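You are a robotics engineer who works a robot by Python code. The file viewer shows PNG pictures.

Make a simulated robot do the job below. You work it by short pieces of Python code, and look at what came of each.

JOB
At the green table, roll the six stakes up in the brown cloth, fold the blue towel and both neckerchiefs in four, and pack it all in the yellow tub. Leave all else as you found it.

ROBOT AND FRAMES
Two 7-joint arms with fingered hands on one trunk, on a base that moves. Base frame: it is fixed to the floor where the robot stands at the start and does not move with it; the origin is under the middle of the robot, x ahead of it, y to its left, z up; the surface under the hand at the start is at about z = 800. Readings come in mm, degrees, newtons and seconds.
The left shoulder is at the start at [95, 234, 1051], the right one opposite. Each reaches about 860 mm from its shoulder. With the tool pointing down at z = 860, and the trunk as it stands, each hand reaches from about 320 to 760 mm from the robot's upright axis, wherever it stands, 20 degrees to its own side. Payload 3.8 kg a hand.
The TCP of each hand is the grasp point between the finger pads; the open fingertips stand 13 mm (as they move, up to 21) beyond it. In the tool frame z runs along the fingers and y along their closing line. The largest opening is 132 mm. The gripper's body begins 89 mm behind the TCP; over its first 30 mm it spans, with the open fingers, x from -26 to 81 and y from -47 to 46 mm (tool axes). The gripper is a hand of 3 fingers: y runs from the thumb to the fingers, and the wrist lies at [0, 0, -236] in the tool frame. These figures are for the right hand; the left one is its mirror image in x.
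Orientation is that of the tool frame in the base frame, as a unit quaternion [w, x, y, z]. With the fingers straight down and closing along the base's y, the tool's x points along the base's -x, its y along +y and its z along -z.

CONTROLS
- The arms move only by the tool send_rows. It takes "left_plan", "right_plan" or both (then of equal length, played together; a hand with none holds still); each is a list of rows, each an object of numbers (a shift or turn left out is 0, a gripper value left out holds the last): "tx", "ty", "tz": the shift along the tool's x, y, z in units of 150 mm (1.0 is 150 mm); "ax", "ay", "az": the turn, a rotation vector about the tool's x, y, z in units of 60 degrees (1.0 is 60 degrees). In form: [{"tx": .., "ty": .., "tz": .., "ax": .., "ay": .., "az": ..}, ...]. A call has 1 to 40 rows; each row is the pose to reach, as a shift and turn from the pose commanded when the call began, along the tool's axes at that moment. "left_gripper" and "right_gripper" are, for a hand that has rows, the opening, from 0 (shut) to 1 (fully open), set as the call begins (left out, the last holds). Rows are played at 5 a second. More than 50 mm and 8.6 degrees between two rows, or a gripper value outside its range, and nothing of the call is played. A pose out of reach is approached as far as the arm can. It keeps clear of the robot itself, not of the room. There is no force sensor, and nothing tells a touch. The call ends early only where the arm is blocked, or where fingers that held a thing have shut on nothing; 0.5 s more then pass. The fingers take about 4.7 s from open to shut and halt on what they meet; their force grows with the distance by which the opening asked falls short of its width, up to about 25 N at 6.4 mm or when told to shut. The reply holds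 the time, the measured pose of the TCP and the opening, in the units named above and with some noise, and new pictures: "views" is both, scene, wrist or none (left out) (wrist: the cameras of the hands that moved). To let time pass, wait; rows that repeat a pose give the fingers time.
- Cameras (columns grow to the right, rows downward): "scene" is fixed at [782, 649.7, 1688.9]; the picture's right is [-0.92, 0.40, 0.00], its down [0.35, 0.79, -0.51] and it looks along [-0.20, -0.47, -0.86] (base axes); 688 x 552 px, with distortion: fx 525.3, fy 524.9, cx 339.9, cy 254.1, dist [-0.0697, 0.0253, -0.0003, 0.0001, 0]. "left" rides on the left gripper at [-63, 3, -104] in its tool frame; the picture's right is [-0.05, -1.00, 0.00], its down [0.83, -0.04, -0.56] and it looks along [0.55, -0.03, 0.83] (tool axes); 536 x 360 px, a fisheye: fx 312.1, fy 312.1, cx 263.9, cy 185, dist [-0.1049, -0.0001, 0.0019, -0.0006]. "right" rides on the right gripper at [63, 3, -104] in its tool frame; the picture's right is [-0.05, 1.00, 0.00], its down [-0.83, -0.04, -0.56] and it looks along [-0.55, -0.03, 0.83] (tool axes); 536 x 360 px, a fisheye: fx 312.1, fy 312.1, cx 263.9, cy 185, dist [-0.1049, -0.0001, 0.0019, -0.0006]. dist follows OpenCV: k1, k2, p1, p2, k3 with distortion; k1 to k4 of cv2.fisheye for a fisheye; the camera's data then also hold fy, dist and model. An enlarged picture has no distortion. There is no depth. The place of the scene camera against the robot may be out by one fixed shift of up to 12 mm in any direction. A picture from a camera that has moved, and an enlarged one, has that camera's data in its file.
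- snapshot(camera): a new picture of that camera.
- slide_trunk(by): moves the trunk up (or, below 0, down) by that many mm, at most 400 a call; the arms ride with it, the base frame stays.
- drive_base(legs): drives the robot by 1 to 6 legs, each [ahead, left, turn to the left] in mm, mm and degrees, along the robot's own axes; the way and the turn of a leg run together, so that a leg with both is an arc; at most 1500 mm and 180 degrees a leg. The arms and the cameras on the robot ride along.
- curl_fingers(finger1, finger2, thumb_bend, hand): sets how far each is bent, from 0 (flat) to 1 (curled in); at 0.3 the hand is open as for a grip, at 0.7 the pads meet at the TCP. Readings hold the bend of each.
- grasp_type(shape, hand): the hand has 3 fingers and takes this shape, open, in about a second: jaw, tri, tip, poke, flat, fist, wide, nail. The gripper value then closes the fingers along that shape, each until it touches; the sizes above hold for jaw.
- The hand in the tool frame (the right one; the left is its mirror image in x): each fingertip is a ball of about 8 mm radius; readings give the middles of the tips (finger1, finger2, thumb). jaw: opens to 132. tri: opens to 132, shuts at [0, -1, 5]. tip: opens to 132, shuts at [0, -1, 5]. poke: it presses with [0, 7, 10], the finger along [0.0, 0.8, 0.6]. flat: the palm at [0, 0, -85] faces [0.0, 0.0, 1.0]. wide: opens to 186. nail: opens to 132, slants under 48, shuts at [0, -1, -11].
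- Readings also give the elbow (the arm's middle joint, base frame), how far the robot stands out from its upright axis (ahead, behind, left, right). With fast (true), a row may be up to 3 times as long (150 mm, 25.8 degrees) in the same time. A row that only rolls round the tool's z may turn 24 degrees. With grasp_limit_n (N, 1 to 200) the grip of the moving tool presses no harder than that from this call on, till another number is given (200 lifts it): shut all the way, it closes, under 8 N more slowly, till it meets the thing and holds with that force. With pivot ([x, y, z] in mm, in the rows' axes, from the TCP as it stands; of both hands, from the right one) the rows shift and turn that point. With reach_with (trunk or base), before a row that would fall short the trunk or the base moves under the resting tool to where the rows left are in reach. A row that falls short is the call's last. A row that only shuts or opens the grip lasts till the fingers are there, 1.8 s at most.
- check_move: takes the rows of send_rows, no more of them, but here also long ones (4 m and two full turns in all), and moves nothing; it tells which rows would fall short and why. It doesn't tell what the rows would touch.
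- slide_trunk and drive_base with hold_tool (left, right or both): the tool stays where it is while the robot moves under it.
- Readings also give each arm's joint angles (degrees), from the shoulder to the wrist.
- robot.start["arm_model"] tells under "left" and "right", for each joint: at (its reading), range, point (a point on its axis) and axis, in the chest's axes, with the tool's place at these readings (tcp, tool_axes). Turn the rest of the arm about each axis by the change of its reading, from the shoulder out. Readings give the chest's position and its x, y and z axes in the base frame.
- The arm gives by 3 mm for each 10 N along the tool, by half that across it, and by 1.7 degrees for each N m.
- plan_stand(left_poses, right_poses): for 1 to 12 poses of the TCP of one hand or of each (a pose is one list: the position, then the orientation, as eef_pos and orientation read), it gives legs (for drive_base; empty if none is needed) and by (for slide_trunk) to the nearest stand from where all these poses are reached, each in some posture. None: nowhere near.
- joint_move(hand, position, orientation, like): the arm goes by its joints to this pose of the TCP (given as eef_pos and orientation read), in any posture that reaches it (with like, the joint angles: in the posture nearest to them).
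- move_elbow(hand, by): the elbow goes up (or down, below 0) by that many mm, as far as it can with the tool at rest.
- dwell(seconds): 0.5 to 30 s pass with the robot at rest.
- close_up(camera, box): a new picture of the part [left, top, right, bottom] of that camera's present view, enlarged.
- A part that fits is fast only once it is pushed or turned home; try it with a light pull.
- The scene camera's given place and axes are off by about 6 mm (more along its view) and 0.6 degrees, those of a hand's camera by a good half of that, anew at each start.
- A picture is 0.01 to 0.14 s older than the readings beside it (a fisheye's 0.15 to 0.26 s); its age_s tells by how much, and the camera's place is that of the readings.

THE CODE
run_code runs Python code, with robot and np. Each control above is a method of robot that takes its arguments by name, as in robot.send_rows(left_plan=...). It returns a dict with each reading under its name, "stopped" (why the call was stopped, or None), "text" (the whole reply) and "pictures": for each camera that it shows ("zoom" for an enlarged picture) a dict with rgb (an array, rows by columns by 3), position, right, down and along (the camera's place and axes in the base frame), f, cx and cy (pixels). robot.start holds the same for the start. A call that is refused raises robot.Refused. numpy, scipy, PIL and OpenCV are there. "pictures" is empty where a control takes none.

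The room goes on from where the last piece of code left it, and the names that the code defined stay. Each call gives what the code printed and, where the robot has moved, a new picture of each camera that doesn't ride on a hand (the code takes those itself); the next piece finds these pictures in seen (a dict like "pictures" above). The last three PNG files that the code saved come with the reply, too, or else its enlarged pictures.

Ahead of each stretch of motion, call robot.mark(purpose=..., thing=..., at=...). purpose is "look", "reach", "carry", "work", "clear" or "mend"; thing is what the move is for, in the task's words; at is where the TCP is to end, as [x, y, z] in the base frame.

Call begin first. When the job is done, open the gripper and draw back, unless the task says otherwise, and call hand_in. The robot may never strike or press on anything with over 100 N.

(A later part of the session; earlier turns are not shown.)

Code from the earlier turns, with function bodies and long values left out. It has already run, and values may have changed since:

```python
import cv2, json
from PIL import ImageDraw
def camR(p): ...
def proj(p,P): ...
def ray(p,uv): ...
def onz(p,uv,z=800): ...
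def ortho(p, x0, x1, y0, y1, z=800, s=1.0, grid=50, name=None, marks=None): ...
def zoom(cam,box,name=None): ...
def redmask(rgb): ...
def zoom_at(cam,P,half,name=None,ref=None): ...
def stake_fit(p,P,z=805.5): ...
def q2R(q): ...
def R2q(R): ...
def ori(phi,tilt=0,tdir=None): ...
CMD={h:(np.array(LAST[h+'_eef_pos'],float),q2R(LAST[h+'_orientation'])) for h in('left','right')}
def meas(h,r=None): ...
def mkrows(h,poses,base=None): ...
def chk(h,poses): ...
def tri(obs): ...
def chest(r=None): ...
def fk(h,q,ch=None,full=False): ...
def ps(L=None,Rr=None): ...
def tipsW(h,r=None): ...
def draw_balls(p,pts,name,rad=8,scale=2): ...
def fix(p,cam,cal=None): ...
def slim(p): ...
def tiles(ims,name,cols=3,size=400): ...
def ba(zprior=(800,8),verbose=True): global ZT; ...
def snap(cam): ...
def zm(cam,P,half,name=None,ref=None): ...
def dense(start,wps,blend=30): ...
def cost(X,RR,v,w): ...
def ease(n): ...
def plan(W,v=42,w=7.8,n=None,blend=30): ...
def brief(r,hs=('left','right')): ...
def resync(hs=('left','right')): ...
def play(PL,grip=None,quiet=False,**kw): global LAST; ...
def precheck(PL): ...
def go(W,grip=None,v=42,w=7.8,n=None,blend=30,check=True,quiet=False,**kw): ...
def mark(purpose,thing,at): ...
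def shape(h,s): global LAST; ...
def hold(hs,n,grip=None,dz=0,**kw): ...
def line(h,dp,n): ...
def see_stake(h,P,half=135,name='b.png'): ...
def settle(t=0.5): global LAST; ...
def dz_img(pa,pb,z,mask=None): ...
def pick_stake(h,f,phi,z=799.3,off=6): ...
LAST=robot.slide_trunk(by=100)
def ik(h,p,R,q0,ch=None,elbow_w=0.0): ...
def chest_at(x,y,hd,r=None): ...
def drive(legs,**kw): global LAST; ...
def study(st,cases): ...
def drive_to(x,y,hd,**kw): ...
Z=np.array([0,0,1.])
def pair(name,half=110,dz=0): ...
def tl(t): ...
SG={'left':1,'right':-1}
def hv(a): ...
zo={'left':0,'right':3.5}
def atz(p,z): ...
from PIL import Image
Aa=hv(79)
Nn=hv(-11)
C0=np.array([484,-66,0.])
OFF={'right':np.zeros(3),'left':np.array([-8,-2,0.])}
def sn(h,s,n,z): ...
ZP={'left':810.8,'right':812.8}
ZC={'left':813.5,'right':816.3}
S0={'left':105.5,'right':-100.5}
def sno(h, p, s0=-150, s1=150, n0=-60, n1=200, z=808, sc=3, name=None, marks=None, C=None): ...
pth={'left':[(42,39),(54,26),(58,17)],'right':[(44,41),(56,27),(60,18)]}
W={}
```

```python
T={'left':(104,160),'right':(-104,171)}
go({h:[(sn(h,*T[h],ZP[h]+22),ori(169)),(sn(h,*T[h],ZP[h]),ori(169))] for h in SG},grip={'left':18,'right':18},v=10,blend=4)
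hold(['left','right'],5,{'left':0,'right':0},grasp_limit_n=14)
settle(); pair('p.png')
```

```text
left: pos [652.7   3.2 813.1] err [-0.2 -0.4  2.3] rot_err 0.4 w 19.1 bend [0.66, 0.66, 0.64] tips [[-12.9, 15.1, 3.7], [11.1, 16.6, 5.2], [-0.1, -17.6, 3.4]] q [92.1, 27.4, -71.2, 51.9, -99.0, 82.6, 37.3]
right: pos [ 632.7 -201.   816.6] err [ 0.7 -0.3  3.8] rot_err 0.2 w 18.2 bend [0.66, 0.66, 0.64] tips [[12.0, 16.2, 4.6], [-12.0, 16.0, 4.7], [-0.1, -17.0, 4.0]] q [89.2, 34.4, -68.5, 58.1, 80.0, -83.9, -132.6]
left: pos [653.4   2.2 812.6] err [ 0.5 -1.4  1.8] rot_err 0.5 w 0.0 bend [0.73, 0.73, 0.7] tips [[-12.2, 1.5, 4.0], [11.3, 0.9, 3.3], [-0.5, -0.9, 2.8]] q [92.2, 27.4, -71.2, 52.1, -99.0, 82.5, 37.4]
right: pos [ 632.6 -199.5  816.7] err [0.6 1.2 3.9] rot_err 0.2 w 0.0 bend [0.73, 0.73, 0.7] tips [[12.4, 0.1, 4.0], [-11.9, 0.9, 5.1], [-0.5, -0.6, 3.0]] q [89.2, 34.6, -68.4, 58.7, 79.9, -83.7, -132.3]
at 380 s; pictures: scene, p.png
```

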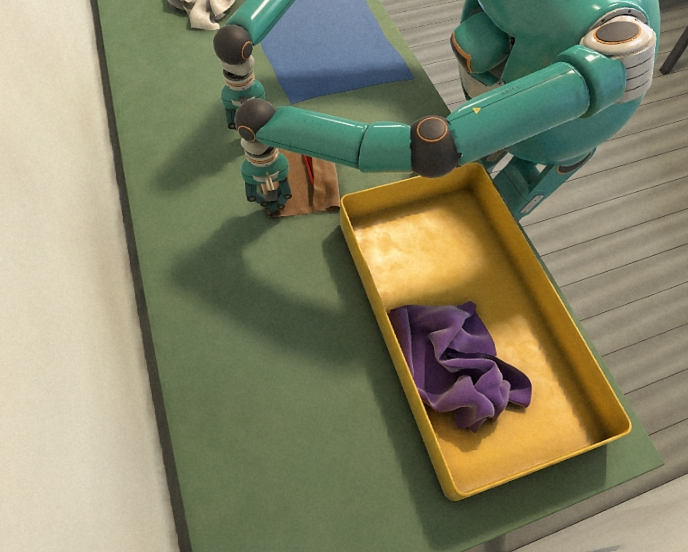

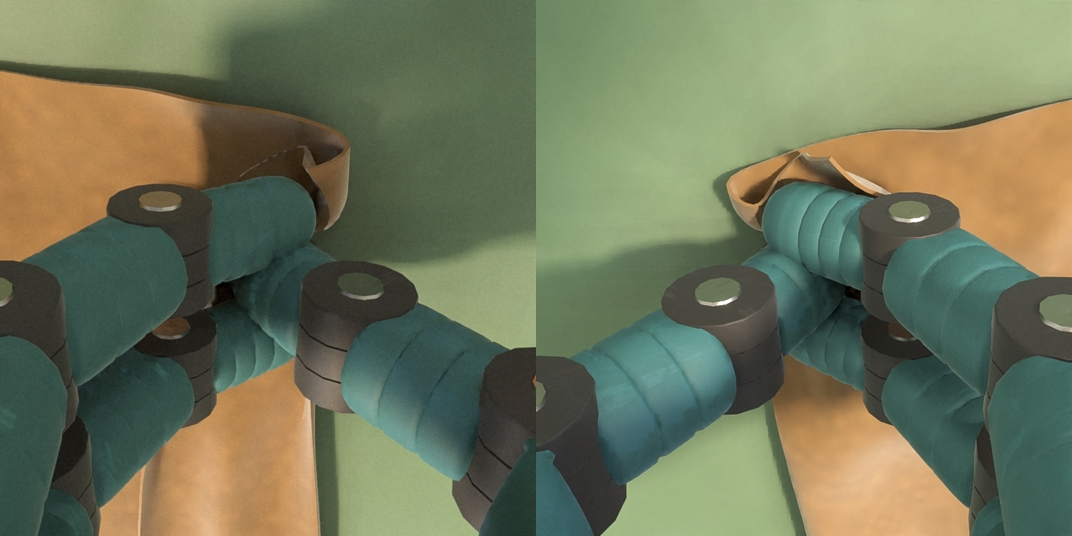

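```python
pair('p.png',half=55)
pz=zm('scene',(650,-10,810),40,name='c.png')
print(LAST['text'][:1500])
```

```text
clock: 380.1
left_eef_pos: [653.4, 2.2, 812.6]
left_orientation: [0.003, -0.634, 0.773, -0.002]
left_width: 0.0
left_shape: jaw
left_bend: [0.73, 0.73, 0.7]
left_fingertips: [[-12.2, 1.5, 4.0], [11.3, 0.9, 3.3], [-0.5, -0.9, 2.8]]
left_joint angles: [92.2, 27.4, -71.2, 52.1, -99.0, 82.5, 37.4]
left_elbow: [435.9, 204.0, 1091.1]
right_eef_pos: [632.6, -199.4, 816.7]
right_orientation: [0.002, -0.636, 0.772, 0.0]
right_width: 0.0
right_shape: jaw
right_bend: [0.73, 0.73, 0.7]
right_fingertips: [[12.4, 0.1, 4.0], [-11.9, 0.9, 5.1], [-0.5, -0.6, 3.0]]
right_joint angles: [89.2, 34.6, -68.4, 58.6, 79.9, -83.7, -132.3]
right_elbow: [378.1, -354.0, 1088.9]
trunk travel left (down, up): [-443.0, 39.0]
robot x, y, heading: [38.0, -18.4, -5.2]
stands out: [660.0, 280.0, 330.0, 370.0]
chest position: [51.8, -20.2, 1147.4]
chest axes: [[0.954, -0.0882, -0.2865], [0.092, 0.9958, 0.0], [0.2853, -0.0263, 0.9581]]
at 380 s; pictures: p.png, c.png
```

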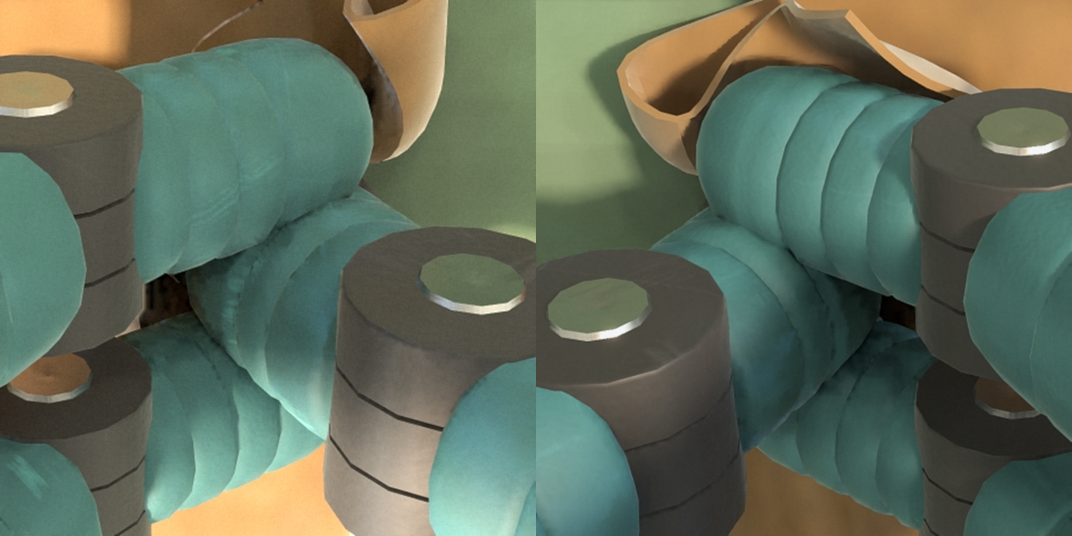

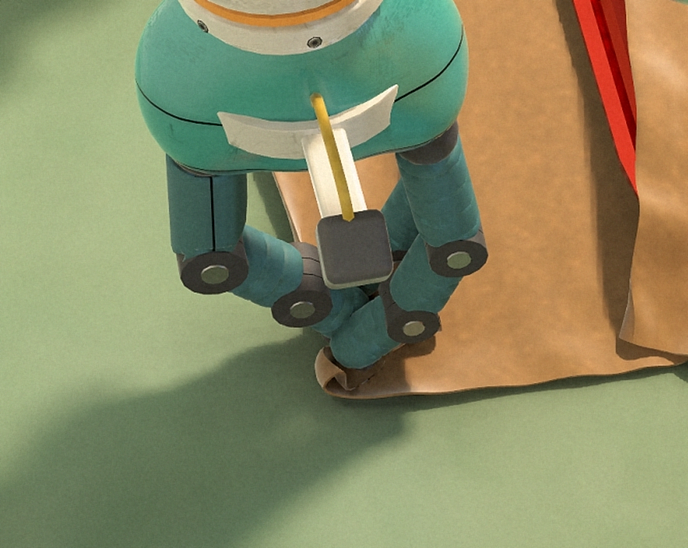

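```python
mark('mend','far edge of the brown cloth',sn('right',-104,140,815))
go({'left':[(sn('left',104,160,826),ori(169)),(sn('left',98,128,842),ori(169))],'right':[(sn('right',-104,171,829),ori(169)),(sn('right',-98,148,845),ori(169))]},grip={'left':13,'right':13},v=12,blend=6)
settle()
for h in SG: sno(h,snap(h),-160,160,-20,220,z=804+zo[h],name=h[0]+'.png',marks=tipsW(h))
pair('p.png',half=130,dz=-25)
```

```text
left: pos [621.4   4.5 842.6] err [1.1 0.7 0.6] rot_err 0.3 w 13.1 bend [0.66, 0.66, 0.66] tips [[-11.5, 14.7, 5.5], [11.2, 14.3, 4.0], [0.2, -15.6, 4.2]] q [92.4, 34.0, -70.4, 67.7, -98.3, 85.9, 46.6]
right: pos [ 610.9 -191.2  844.8] err [ 0.3 -0.8 -0.2] rot_err 0.2 w 13.1 bend [0.66, 0.66, 0.66] tips [[12.3, 14.2, 5.1], [-12.4, 13.9, 5.5], [0.1, -15.6, 4.4]] q [89.7, 38.4, -67.1, 68.8, 80.5, -87.3, -125.8]
at 382 s; pictures: scene, l.png, r.png, p.png
```

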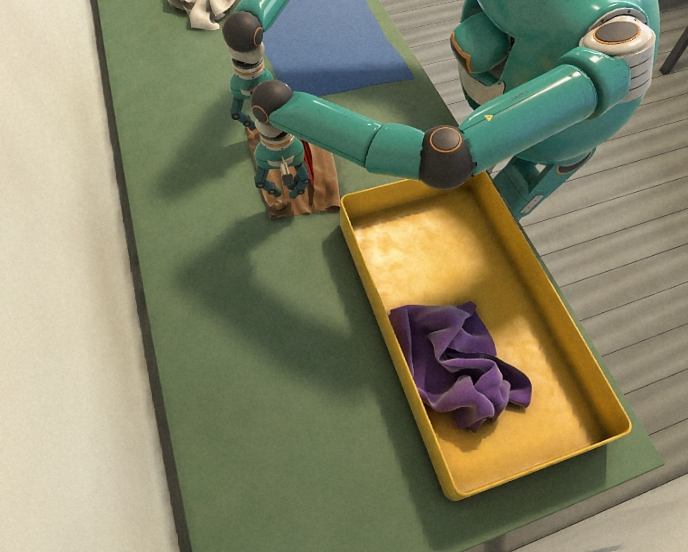

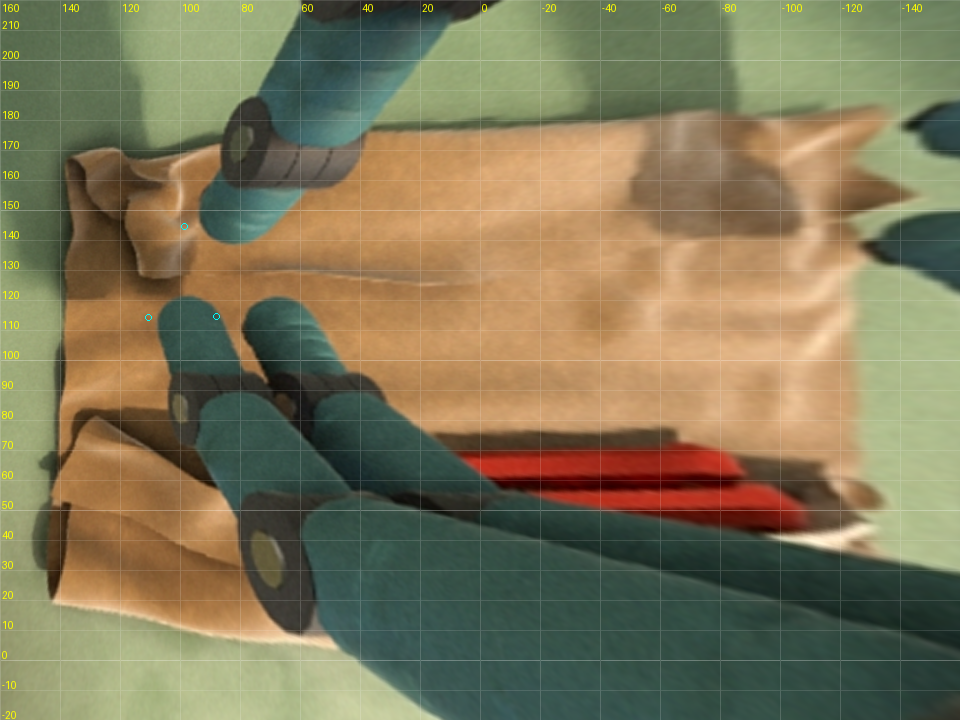

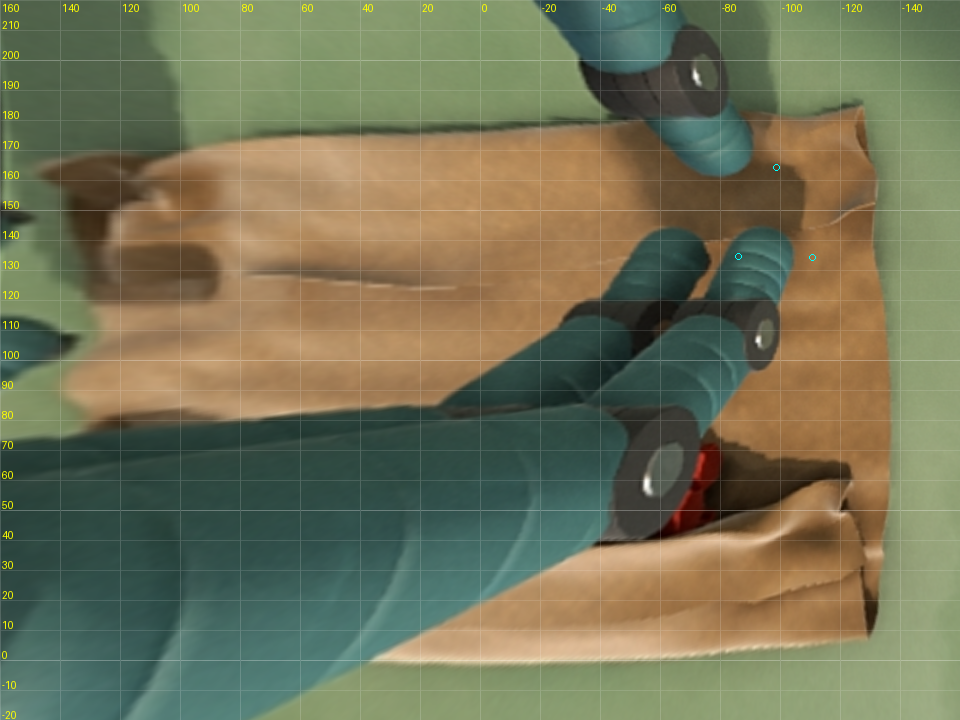

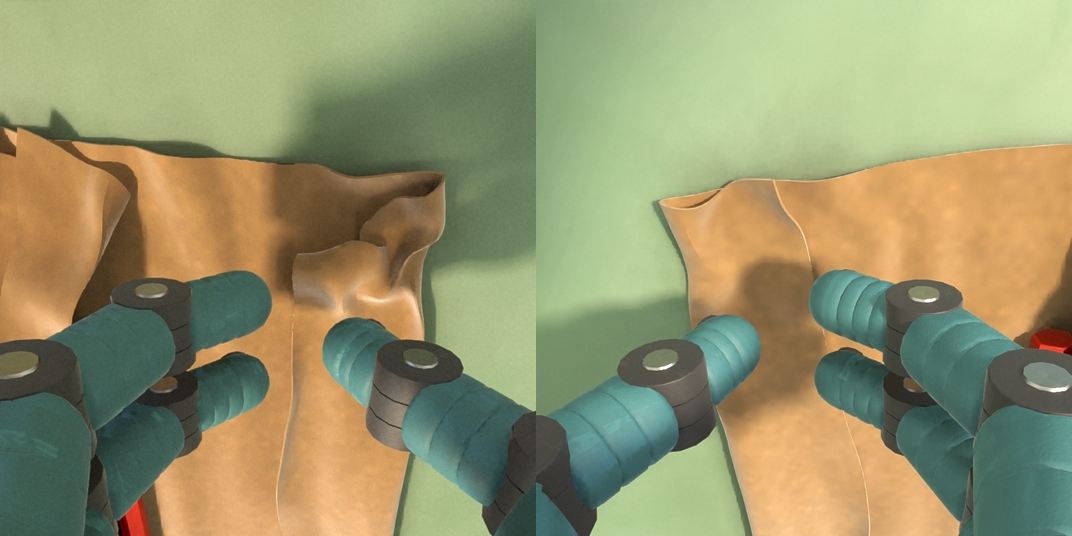

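```python
T={'left':(90,118.5),'right':(-97,131)}
ZS={'left':811.6,'right':814.0}
go({h:[(sn(h,*T[h],ZS[h]+14),ori(169)),(sn(h,*T[h],ZS[h]),ori(169))] for h in SG},v=12,blend=4)
r=play({h:line(h,Nn*15,6) for h in SG},grip={'left':43,'right':43})
print([r[h+'_fingertips'] for h in SG])
pair('p.png',half=150)
```

```text
left: pos [609.9  -2.9 813.2] err [ 0.4 -0.6  1.6] rot_err 0.3 w 13.7 bend [0.66, 0.66, 0.66] tips [[-11.5, 14.7, 5.5], [11.2, 14.3, 4.0], [0.2, -15.6, 4.2]] q [89.9, 32.7, -71.7, 68.5, -100.1, 83.3, 48.3]
right: pos [ 594.5 -186.3  817.1] err [ 0.4 -0.1  3.1] rot_err 0.3 w 13.9 bend [0.66, 0.66, 0.66] tips [[12.3, 14.2, 5.1], [-12.4, 13.9, 5.5], [0.2, -15.6, 4.2]] q [86.5, 38.8, -67.9, 72.8, 78.4, -85.0, -122.9]
left: pos [624.6  -4.7 812.5] err [0.4 0.4 0.9] rot_err 0.3 w 26.6 bend [0.66, 0.63, 0.62] tips [[-12.1, 14.1, 3.6], [11.7, 21.2, 4.3], [-0.4, -20.7, 2.6]] q [90.8, 30.5, -71.6, 62.8, -99.7, 83.1, 44.9]
right: pos [ 608.1 -188.8  815.4] err [-0.7  0.3  1.4] rot_err 0.2 w 28.3 bend [0.63, 0.63, 0.63] tips [[11.5, 20.0, 4.0], [-11.6, 19.2, 4.1], [0.2, -17.2, 1.5]] q [87.3, 36.9, -67.8, 67.5, 78.7, -85.0, -126.2]
[[[-12.1, 14.1, 3.6], [11.7, 21.2, 4.3], [-0.4, -20.7, 2.6]], [[11.5, 20.0, 4.0], [-11.6, 19.2, 4.1], [0.2, -17.2, 1.5]]]
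at 385 s; pictures: scene, p.png
```

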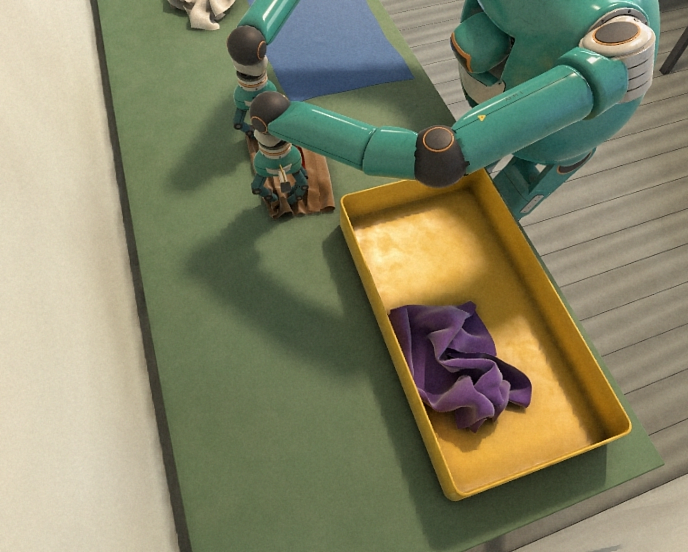

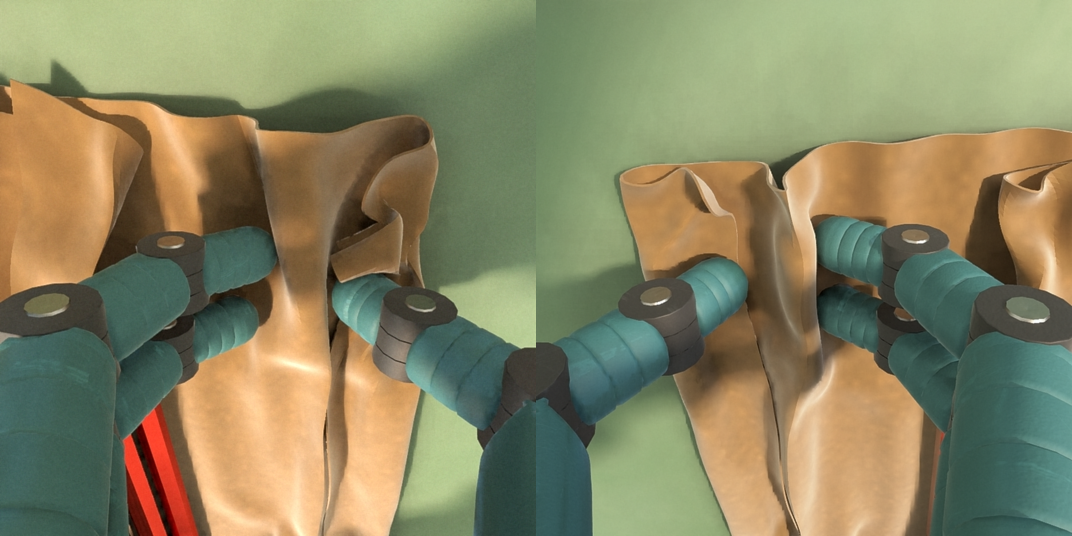

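```python
settle(); brief(LAST,['left','right'])
pair('p.png',half=150)
for h in SG: sno(h,snap(h),-160,160,-20,220,z=804+zo[h],name=h[0]+'.png',marks=tipsW(h))
```

```text
left: pos [624.6  -4.8 812.8] err [0.4 0.3 1.2] rot_err 0.3 w 25.0 bend [0.66, 0.62, 0.62] tips [[-12.2, 16.5, 4.9], [11.7, 21.2, 5.4], [0.4, -21.5, 3.0]] q [90.8, 30.6, -71.6, 62.9, -99.7, 83.1, 44.9]
right: pos [ 608.4 -188.7  816.2] err [-0.4  0.4  2.2] rot_err 0.1 w 26.3 bend [0.63, 0.63, 0.63] tips [[11.5, 20.0, 4.0], [-11.6, 19.2, 4.1], [0.2, -17.8, 3.4]] q [87.4, 36.9, -67.7, 67.7, 78.7, -84.9, -126.1]
at 386 s; pictures: scene, p.png, l.png, r.png
```

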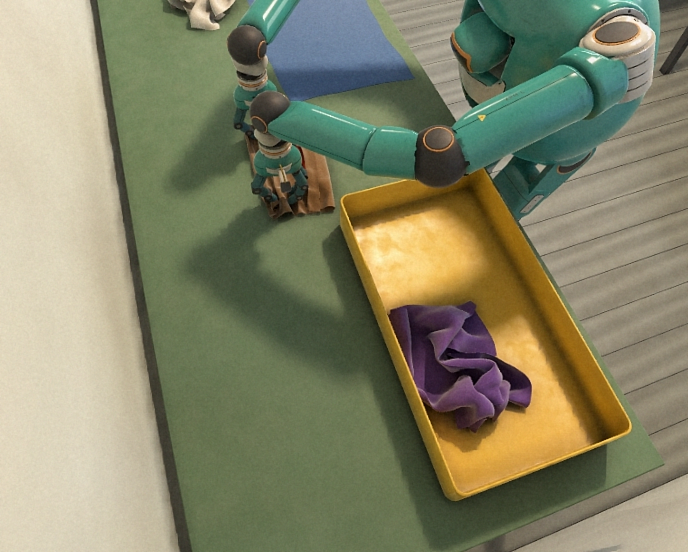

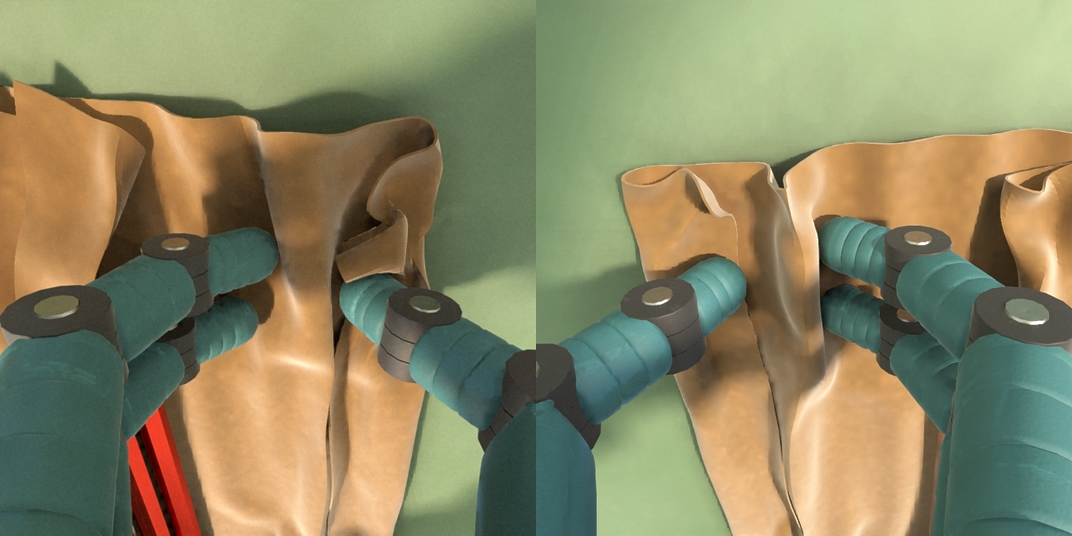

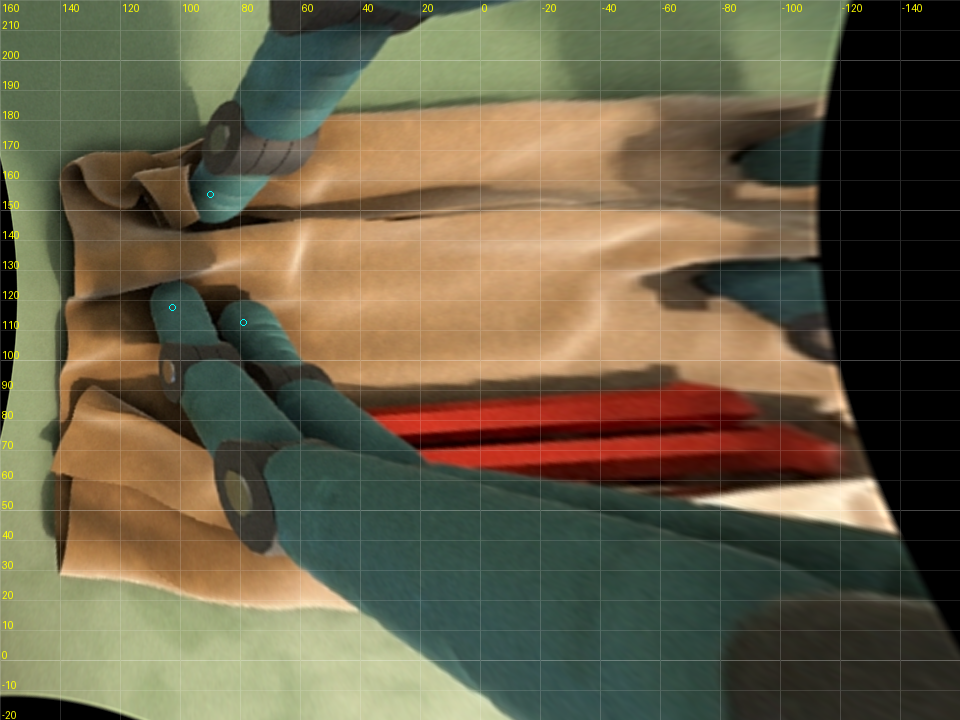

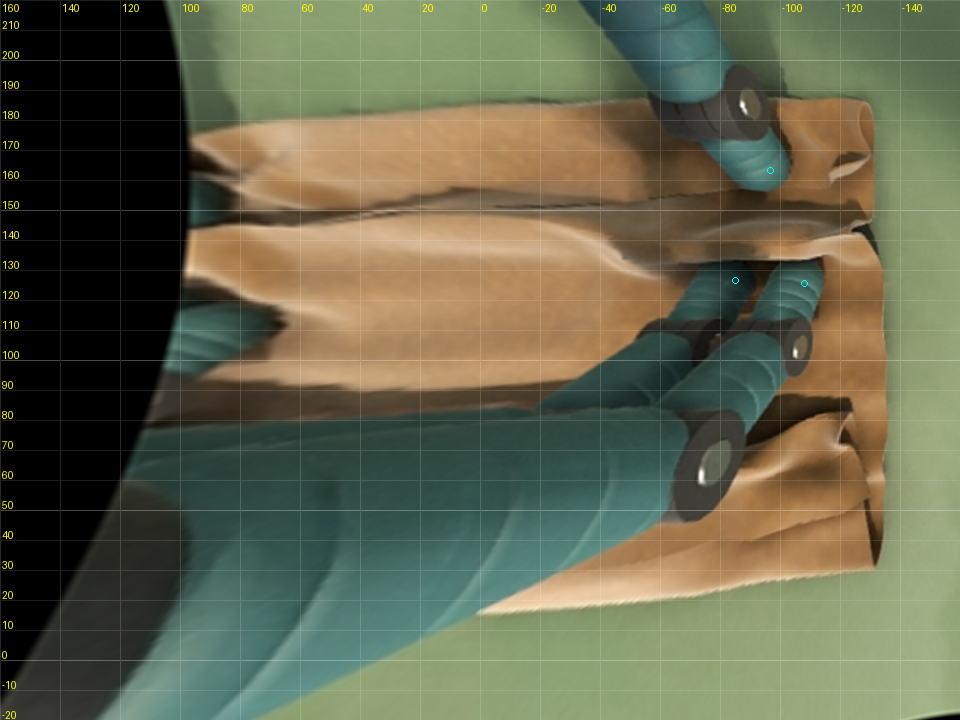

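```python
mark('mend','far edge of the brown cloth',sn('right',-100,238,822))
go({h:[(CMD[h][0]+Z*28,CMD[h][1])] for h in SG},grip={'left':24,'right':24},v=14,quiet=True)
drive([[55,0,0]])
print(LAST['robot x, y, heading'] if 'robot x, y, heading' in LAST else [k for k in LAST])
resync(); print(meas('left')[0],meas('right')[0])
for h in SG: sno(h,snap(h),-160,160,-20,240,z=804+zo[h],name=h[0]+'.png',marks=tipsW(h))
```

```text
base [94.1, -26.3, -5.1] None 388.4
left: pos [679.5 -10.1 838.4] err [0. 0. 0.] rot_err 0.0 w 24.5 bend [0.63, 0.63, 0.63] tips [[-12.0, 19.6, 5.1], [12.4, 20.1, 5.2], [-0.1, -20.4, 3.9]] q [92.8, 32.0, -70.7, 64.8, -98.4, 85.6, 45.8]
right: pos [ 663.3 -194.   840.3] err [0. 0. 0.] rot_err 0.0 w 24.3 bend [0.63, 0.63, 0.63] tips [[12.1, 19.7, 5.5], [-12.3, 19.3, 4.6], [-0.2, -21.6, 4.7]] q [89.1, 38.1, -66.6, 69.3, 79.8, -87.5, -125.4]
[94.1, -26.3, -5.1]
[679.5 -10.1 838.4] [ 663.3 -194.   840.3]
at 388 s; pictures: scene, l.png, r.png
```

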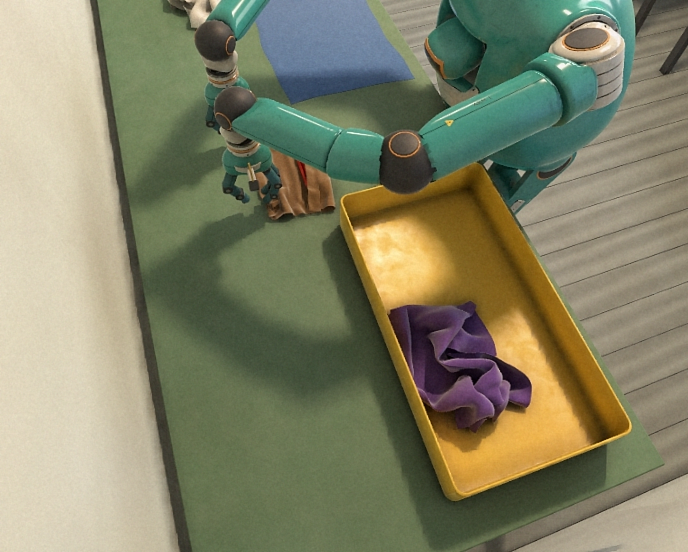

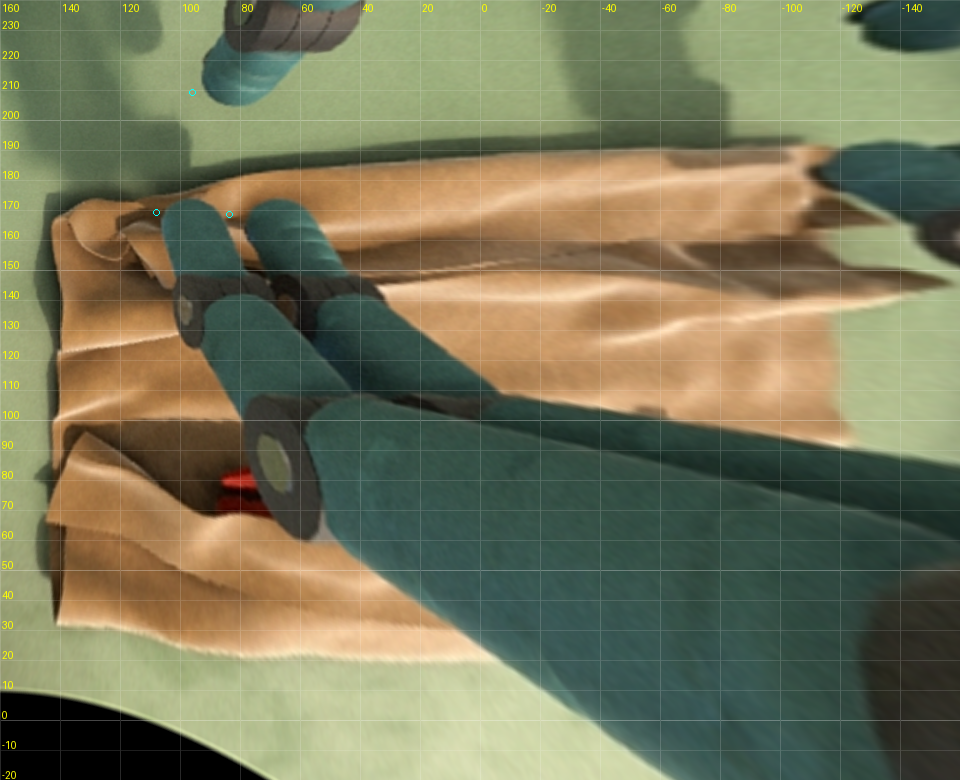

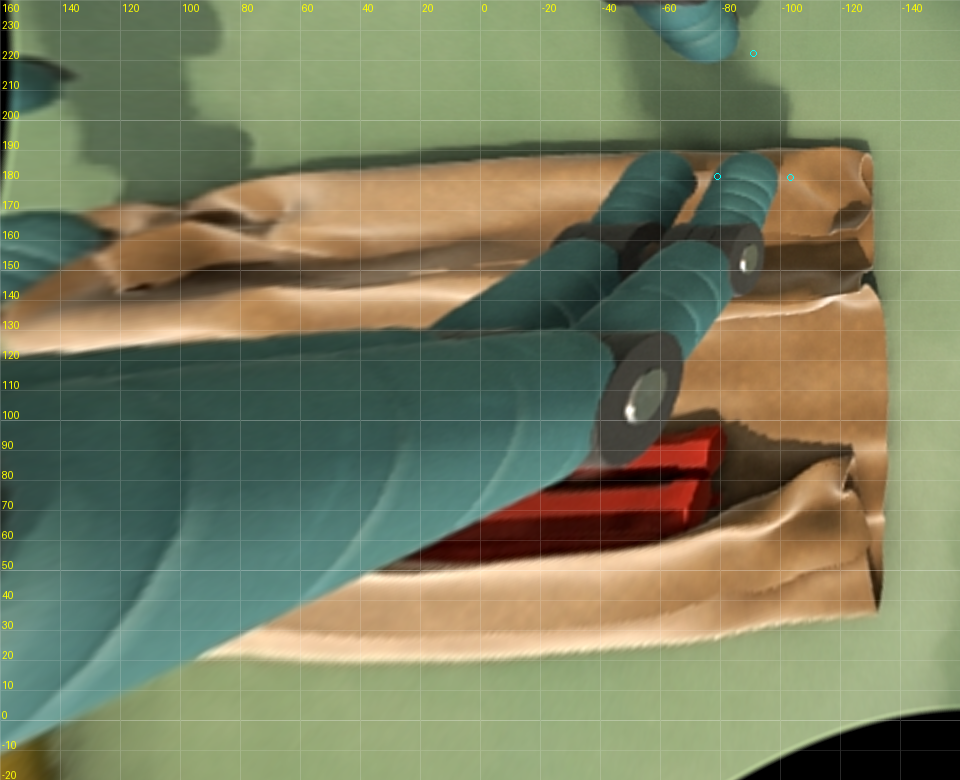

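```python
R15=ori(169,15,-11)
T={'left':(90,175),'right':(-100,185)}; ZD={'left':817.6,'right':820.2}
go({h:[(sn(h,*T[h],ZD[h]+19),R15),(sn(h,*T[h],ZD[h]),R15)] for h in SG},v=12,w=5,blend=4)
play({'left':line('left',Nn*60+Aa*4,9),'right':line('right',Nn*58,9)})
settle()
pair('p.png',half=150)
for h in SG: sno(h,snap(h),-160,160,0,280,z=804+zo[h],name=h[0]+'.png',marks=tipsW(h))
```

```text
left: pos [663.9 -12.6 818.9] err [-1.1  0.4  1.3] rot_err 0.4 w 24.5 bend [0.63, 0.63, 0.63] tips [[-12.0, 19.6, 5.1], [12.4, 20.1, 5.2], [-0.1, -20.4, 3.9]] q [88.1, 39.1, -73.8, 86.9, -113.9, 76.0, 62.7]
right: pos [ 645.3 -199.6  821.7] err [-1.2 -0.1  1.5] rot_err 0.2 w 24.3 bend [0.63, 0.63, 0.63] tips [[12.1, 19.7, 5.5], [-12.3, 19.3, 4.6], [-0.2, -21.6, 4.7]] q [83.7, 45.7, -69.5, 91.5, 63.8, -79.7, -109.3]
left: pos [723.2 -20.6 819.1] err [-1.4 -0.   1.5] rot_err 0.3 w 23.6 bend [0.63, 0.63, 0.63] tips [[-12.0, 19.6, 5.1], [12.4, 18.9, 6.7], [-0.1, -20.4, 3.9]] q [90.4, 32.7, -72.8, 68.6, -111.2, 72.9, 51.5]
right: pos [ 702.2 -209.8  822.5] err [-1.3  0.7  2.3] rot_err 0.1 w 23.8 bend [0.63, 0.63, 0.63] tips [[12.1, 19.7, 5.5], [-12.0, 19.5, 5.8], [-0.2, -21.6, 4.7]] q [86.3, 40.4, -68.7, 74.8, 66.2, -76.7, -120.3]
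at 393 s; pictures: scene, p.png, l.png, r.png
```

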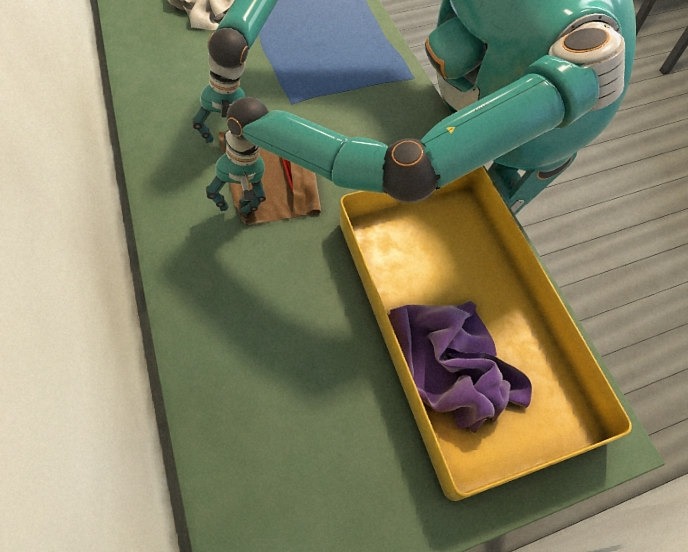

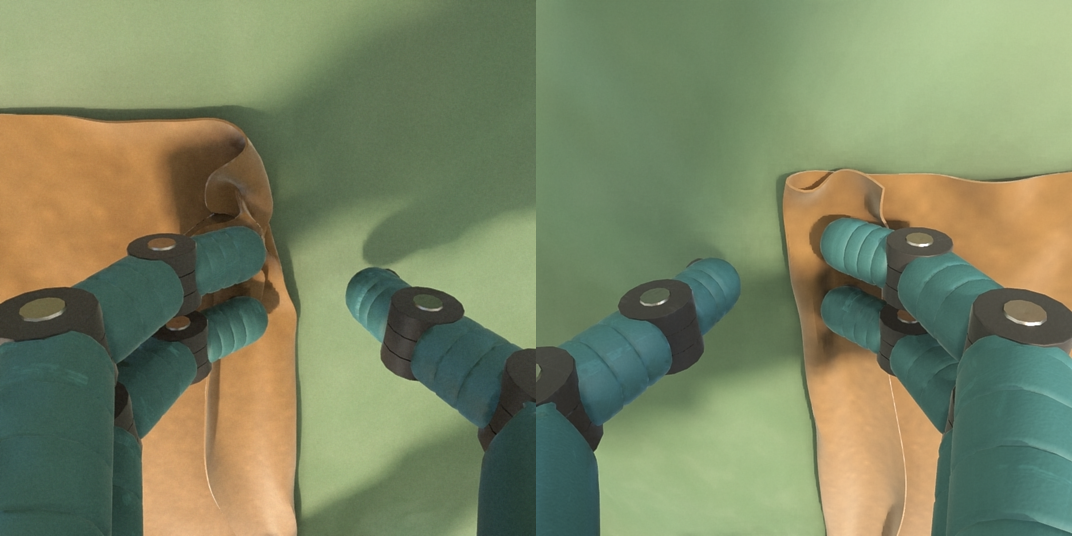

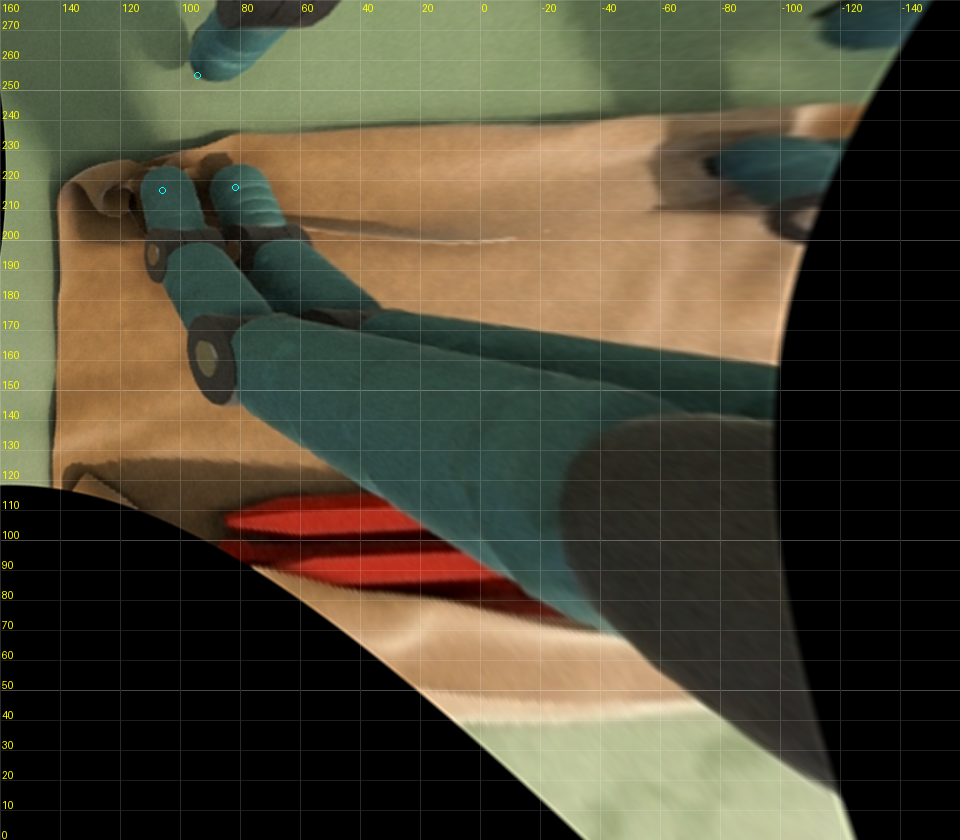

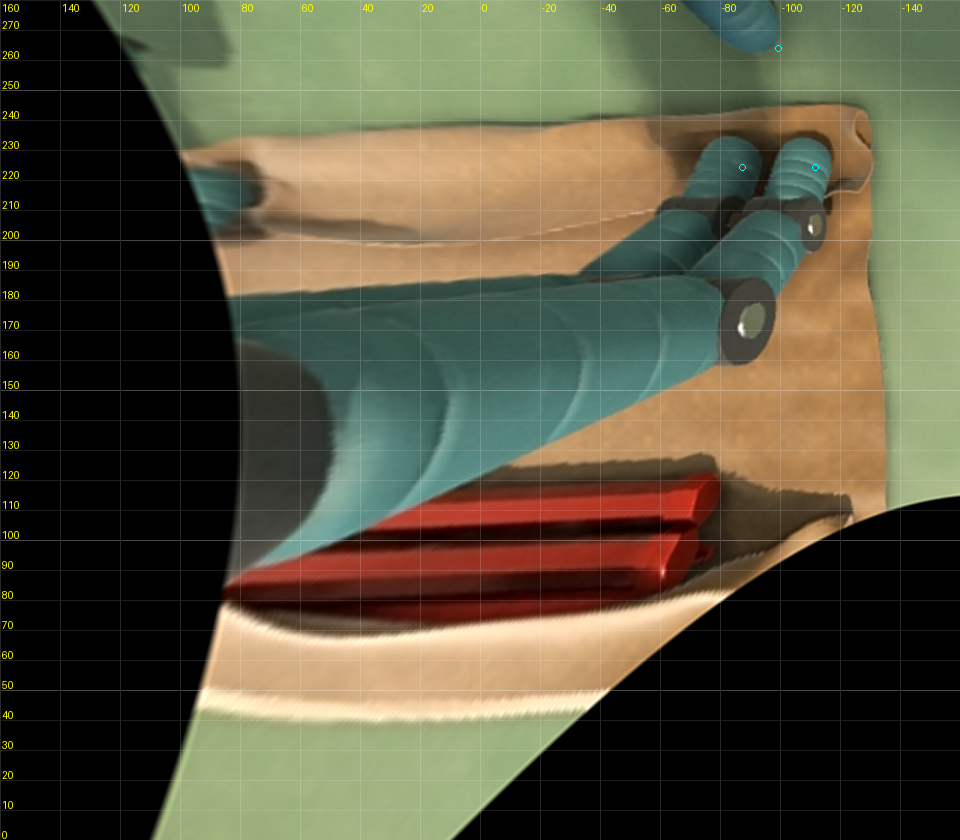

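```python
mark('reach','far edge of the brown cloth',sn('right',-101,220,813))
T={'left':(98,205),'right':(-101,219)}
W={}
for h in SG:
    p,R=CMD[h]
    W[h]=[(p+Z*12,R),(sn(h,T[h][0],T[h][1]+3,ZP[h]+19),ori(169,3,-11)),(sn(h,*T[h],ZP[h]+10),ori(169)),(sn(h,*T[h],ZP[h]+0.3),ori(169))]
go(W,grip={'left':24,'right':24},v=11,w=5,blend=5)
play({h:line(h,-Nn*7,6)+[(CMD[h][0]-Nn*7,CMD[h][1])] for h in SG},grip={'left':0,'right':0},grasp_limit_n=14)
settle(); pair('p.png')
```

```text
left: pos [694.1 -10.3 813.2] err [-1.8  0.6  2.1] rot_err 0.1 w 24.1 bend [0.63, 0.63, 0.63] tips [[-12.0, 19.6, 5.1], [12.2, 20.3, 5.1], [-0.1, -20.4, 3.9]] q [91.7, 28.0, -71.1, 56.1, -99.5, 83.1, 41.0]
right: pos [ 678.5 -206.5  817. ] err [-1.2  0.4  3.9] rot_err 0.2 w 24.1 bend [0.63, 0.63, 0.63] tips [[12.4, 19.0, 5.5], [-12.2, 19.4, 4.8], [-0.2, -21.6, 4.7]] q [87.5, 35.7, -66.3, 62.0, 78.1, -85.2, -130.8]
left: pos [687.9 -10.1 814.8] err [-1.2 -0.5  3.7] rot_err 0.3 w 0.0 bend [0.7, 0.7, 0.7] tips [[-11.6, 5.8, 6.8], [12.2, 6.0, 6.9], [-0.7, -7.9, 5.9]] q [91.3, 29.3, -71.1, 59.2, -99.7, 83.2, 42.8]
right: pos [ 672.7 -205.1  818.6] err [-0.1  0.5  5.5] rot_err 0.6 w 0.0 bend [0.71, 0.71, 0.7] tips [[12.5, 4.9, 6.0], [-12.4, 5.2, 5.6], [-0.5, -7.8, 5.8]] q [87.1, 36.7, -66.1, 64.9, 77.7, -85.2, -129.0]
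at 398 s; pictures: scene, p.png
```

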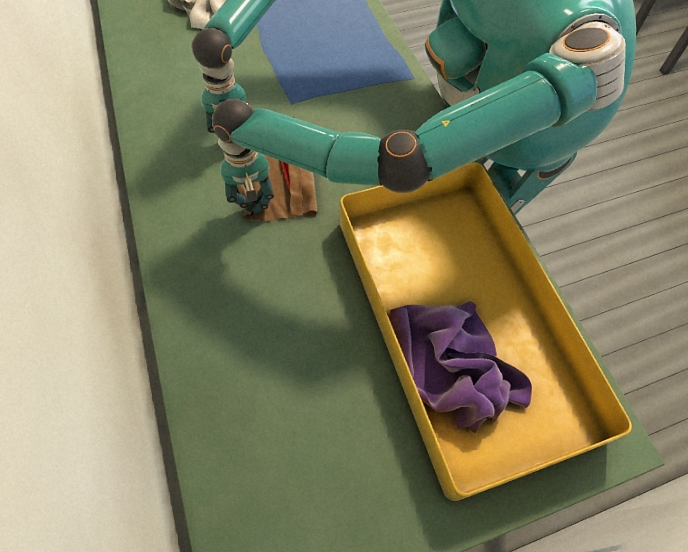

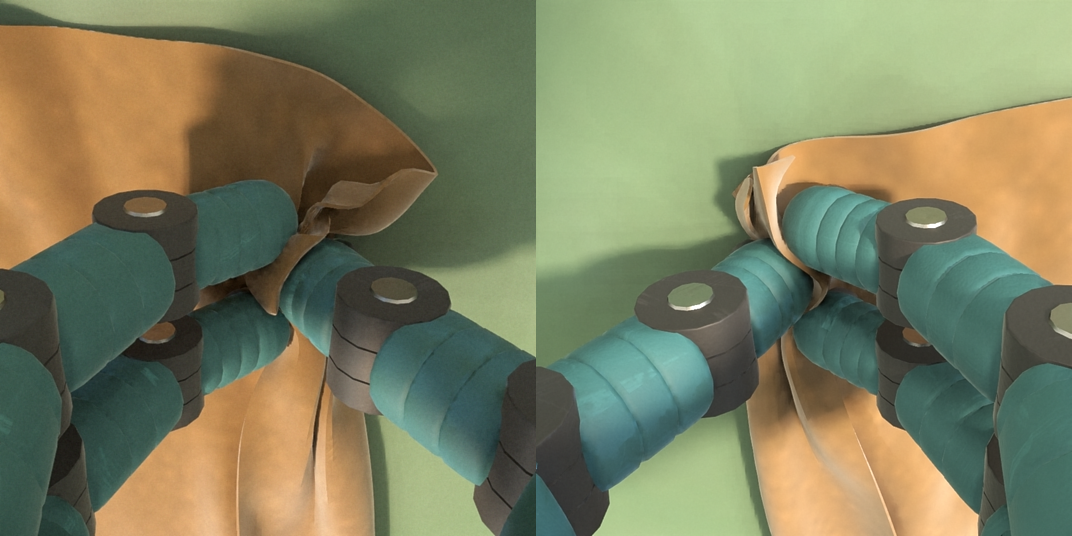

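```python
S0={'left':100,'right':-103}
mark('work','roll the stakes in the brown cloth',sn('right',-103,10,822))
pth={'left':[(192,22),(172,50),(134,75),(94,90)],'right':[(205,25),(183,57),(140,85),(97,100)]}
go({h:[(sn(h,S0[h],n,ZC[h]+dz),ori(169)) for n,dz in pth[h]] for h in SG},v=14,blend=12)
settle(); pair('p.png',half=170,dz=-60)
pz=zm('scene',(560,-70,830),80,name='c.png')
_=sno('right',snap('right'),-160,160,-20,200,z=812,name='r.png',marks=tipsW('right'))
```

```text
left: pos [586.6  12.6 904.7] err [-0.8  0.4  1.2] rot_err 0.2 w 0.0 bend [0.71, 0.71, 0.7] tips [[-12.3, 6.0, 5.5], [12.1, 5.8, 5.8], [-0.6, -6.8, 5.0]] q [92.7, 45.4, -66.6, 96.6, -94.3, 92.5, 64.7]
right: pos [ 559.3 -185.6  917. ] err [-0.3  0.   0.7] rot_err 0.1 w 0.0 bend [0.71, 0.71, 0.7] tips [[11.9, 4.6, 6.0], [-12.3, 3.9, 6.6], [0.7, -6.8, 5.1]] q [89.0, 50.8, -61.3, 101.9, 85.4, -95.8, -105.2]
at 403 s; pictures: scene, p.png, c.png, r.png
```

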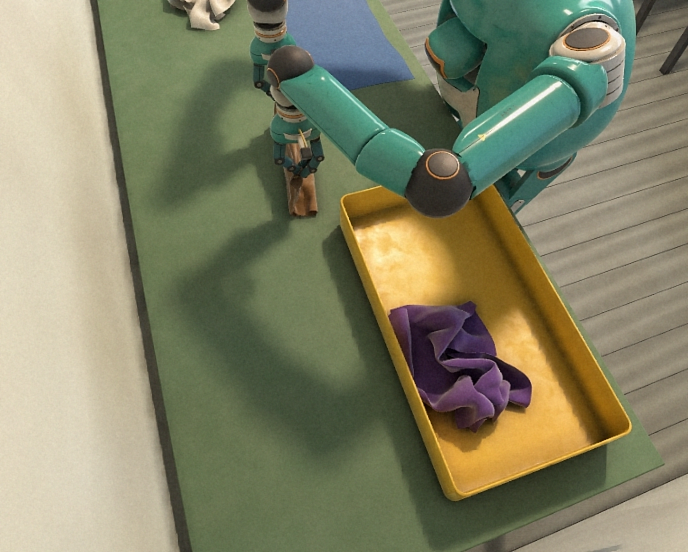

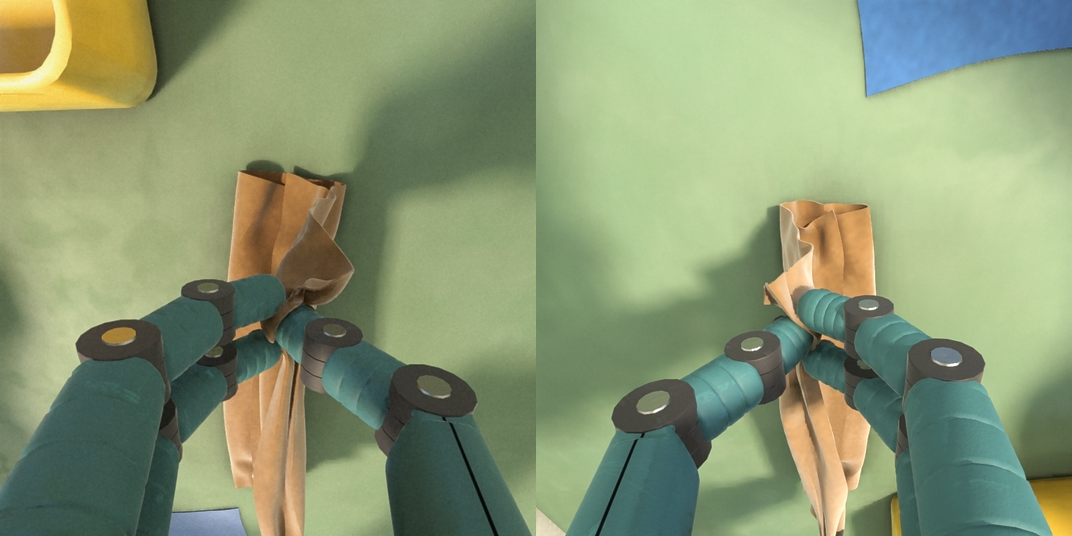

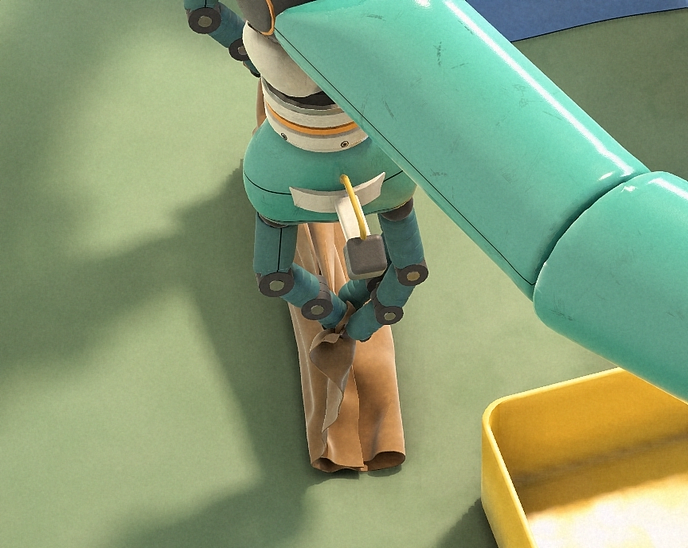

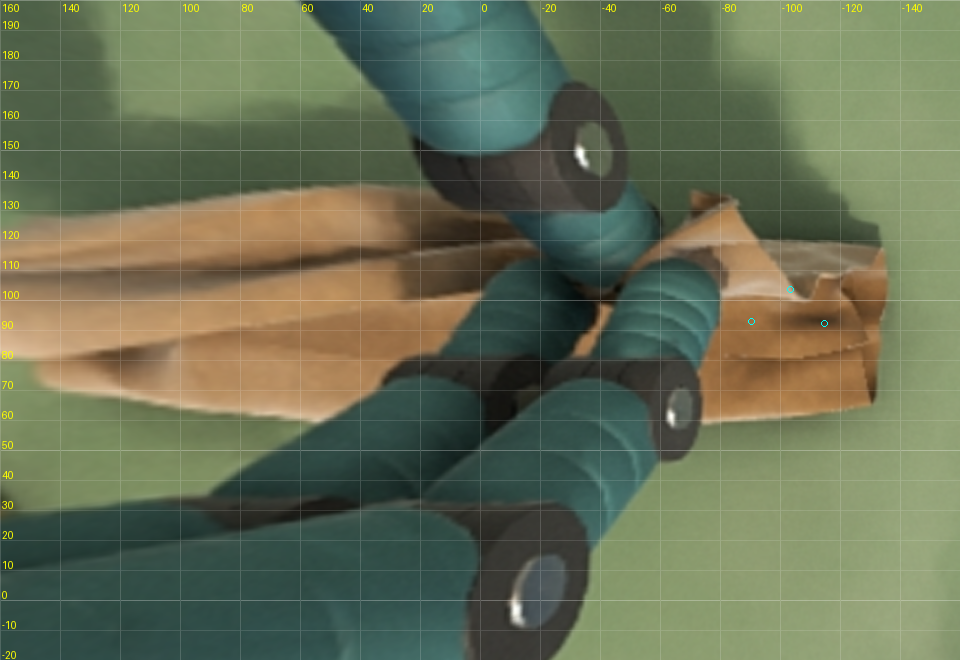

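```python
pth={'left':[(66,88),(38,64),(24,38)],'right':[(62,96),(30,70),(14,40)]}
go({h:[(sn(h,S0[h],n,ZC[h]+dz),ori(169)) for n,dz in pth[h]] for h in SG},v=13,blend=12)
settle(); pair('p.png',half=170,dz=-30)
pz=zm('scene',(540,-70,820),80,name='c.png')
_=sno('right',snap('right'),-160,160,-60,160,z=815,name='r.png',marks=tipsW('right'))
```

```text
left: pos [517.3  25.3 851.9] err [-1.3 -0.3  0.4] rot_err 0.3 w 0.0 bend [0.71, 0.71, 0.7] tips [[-12.3, 6.0, 5.5], [12.1, 5.8, 5.8], [-0.6, -6.8, 5.0]] q [85.4, 48.3, -69.3, 112.0, -100.2, 88.8, 75.4]
right: pos [ 477.7 -169.6  857.2] err [-0.4  0.2  0.9] rot_err 0.1 w 0.0 bend [0.71, 0.71, 0.7] tips [[11.9, 4.6, 6.0], [-12.3, 3.9, 6.6], [0.7, -6.8, 5.1]] q [81.5, 52.0, -65.5, 118.7, 78.8, -91.5, -91.5]
at 410 s; pictures: scene, p.png, c.png, r.png
```

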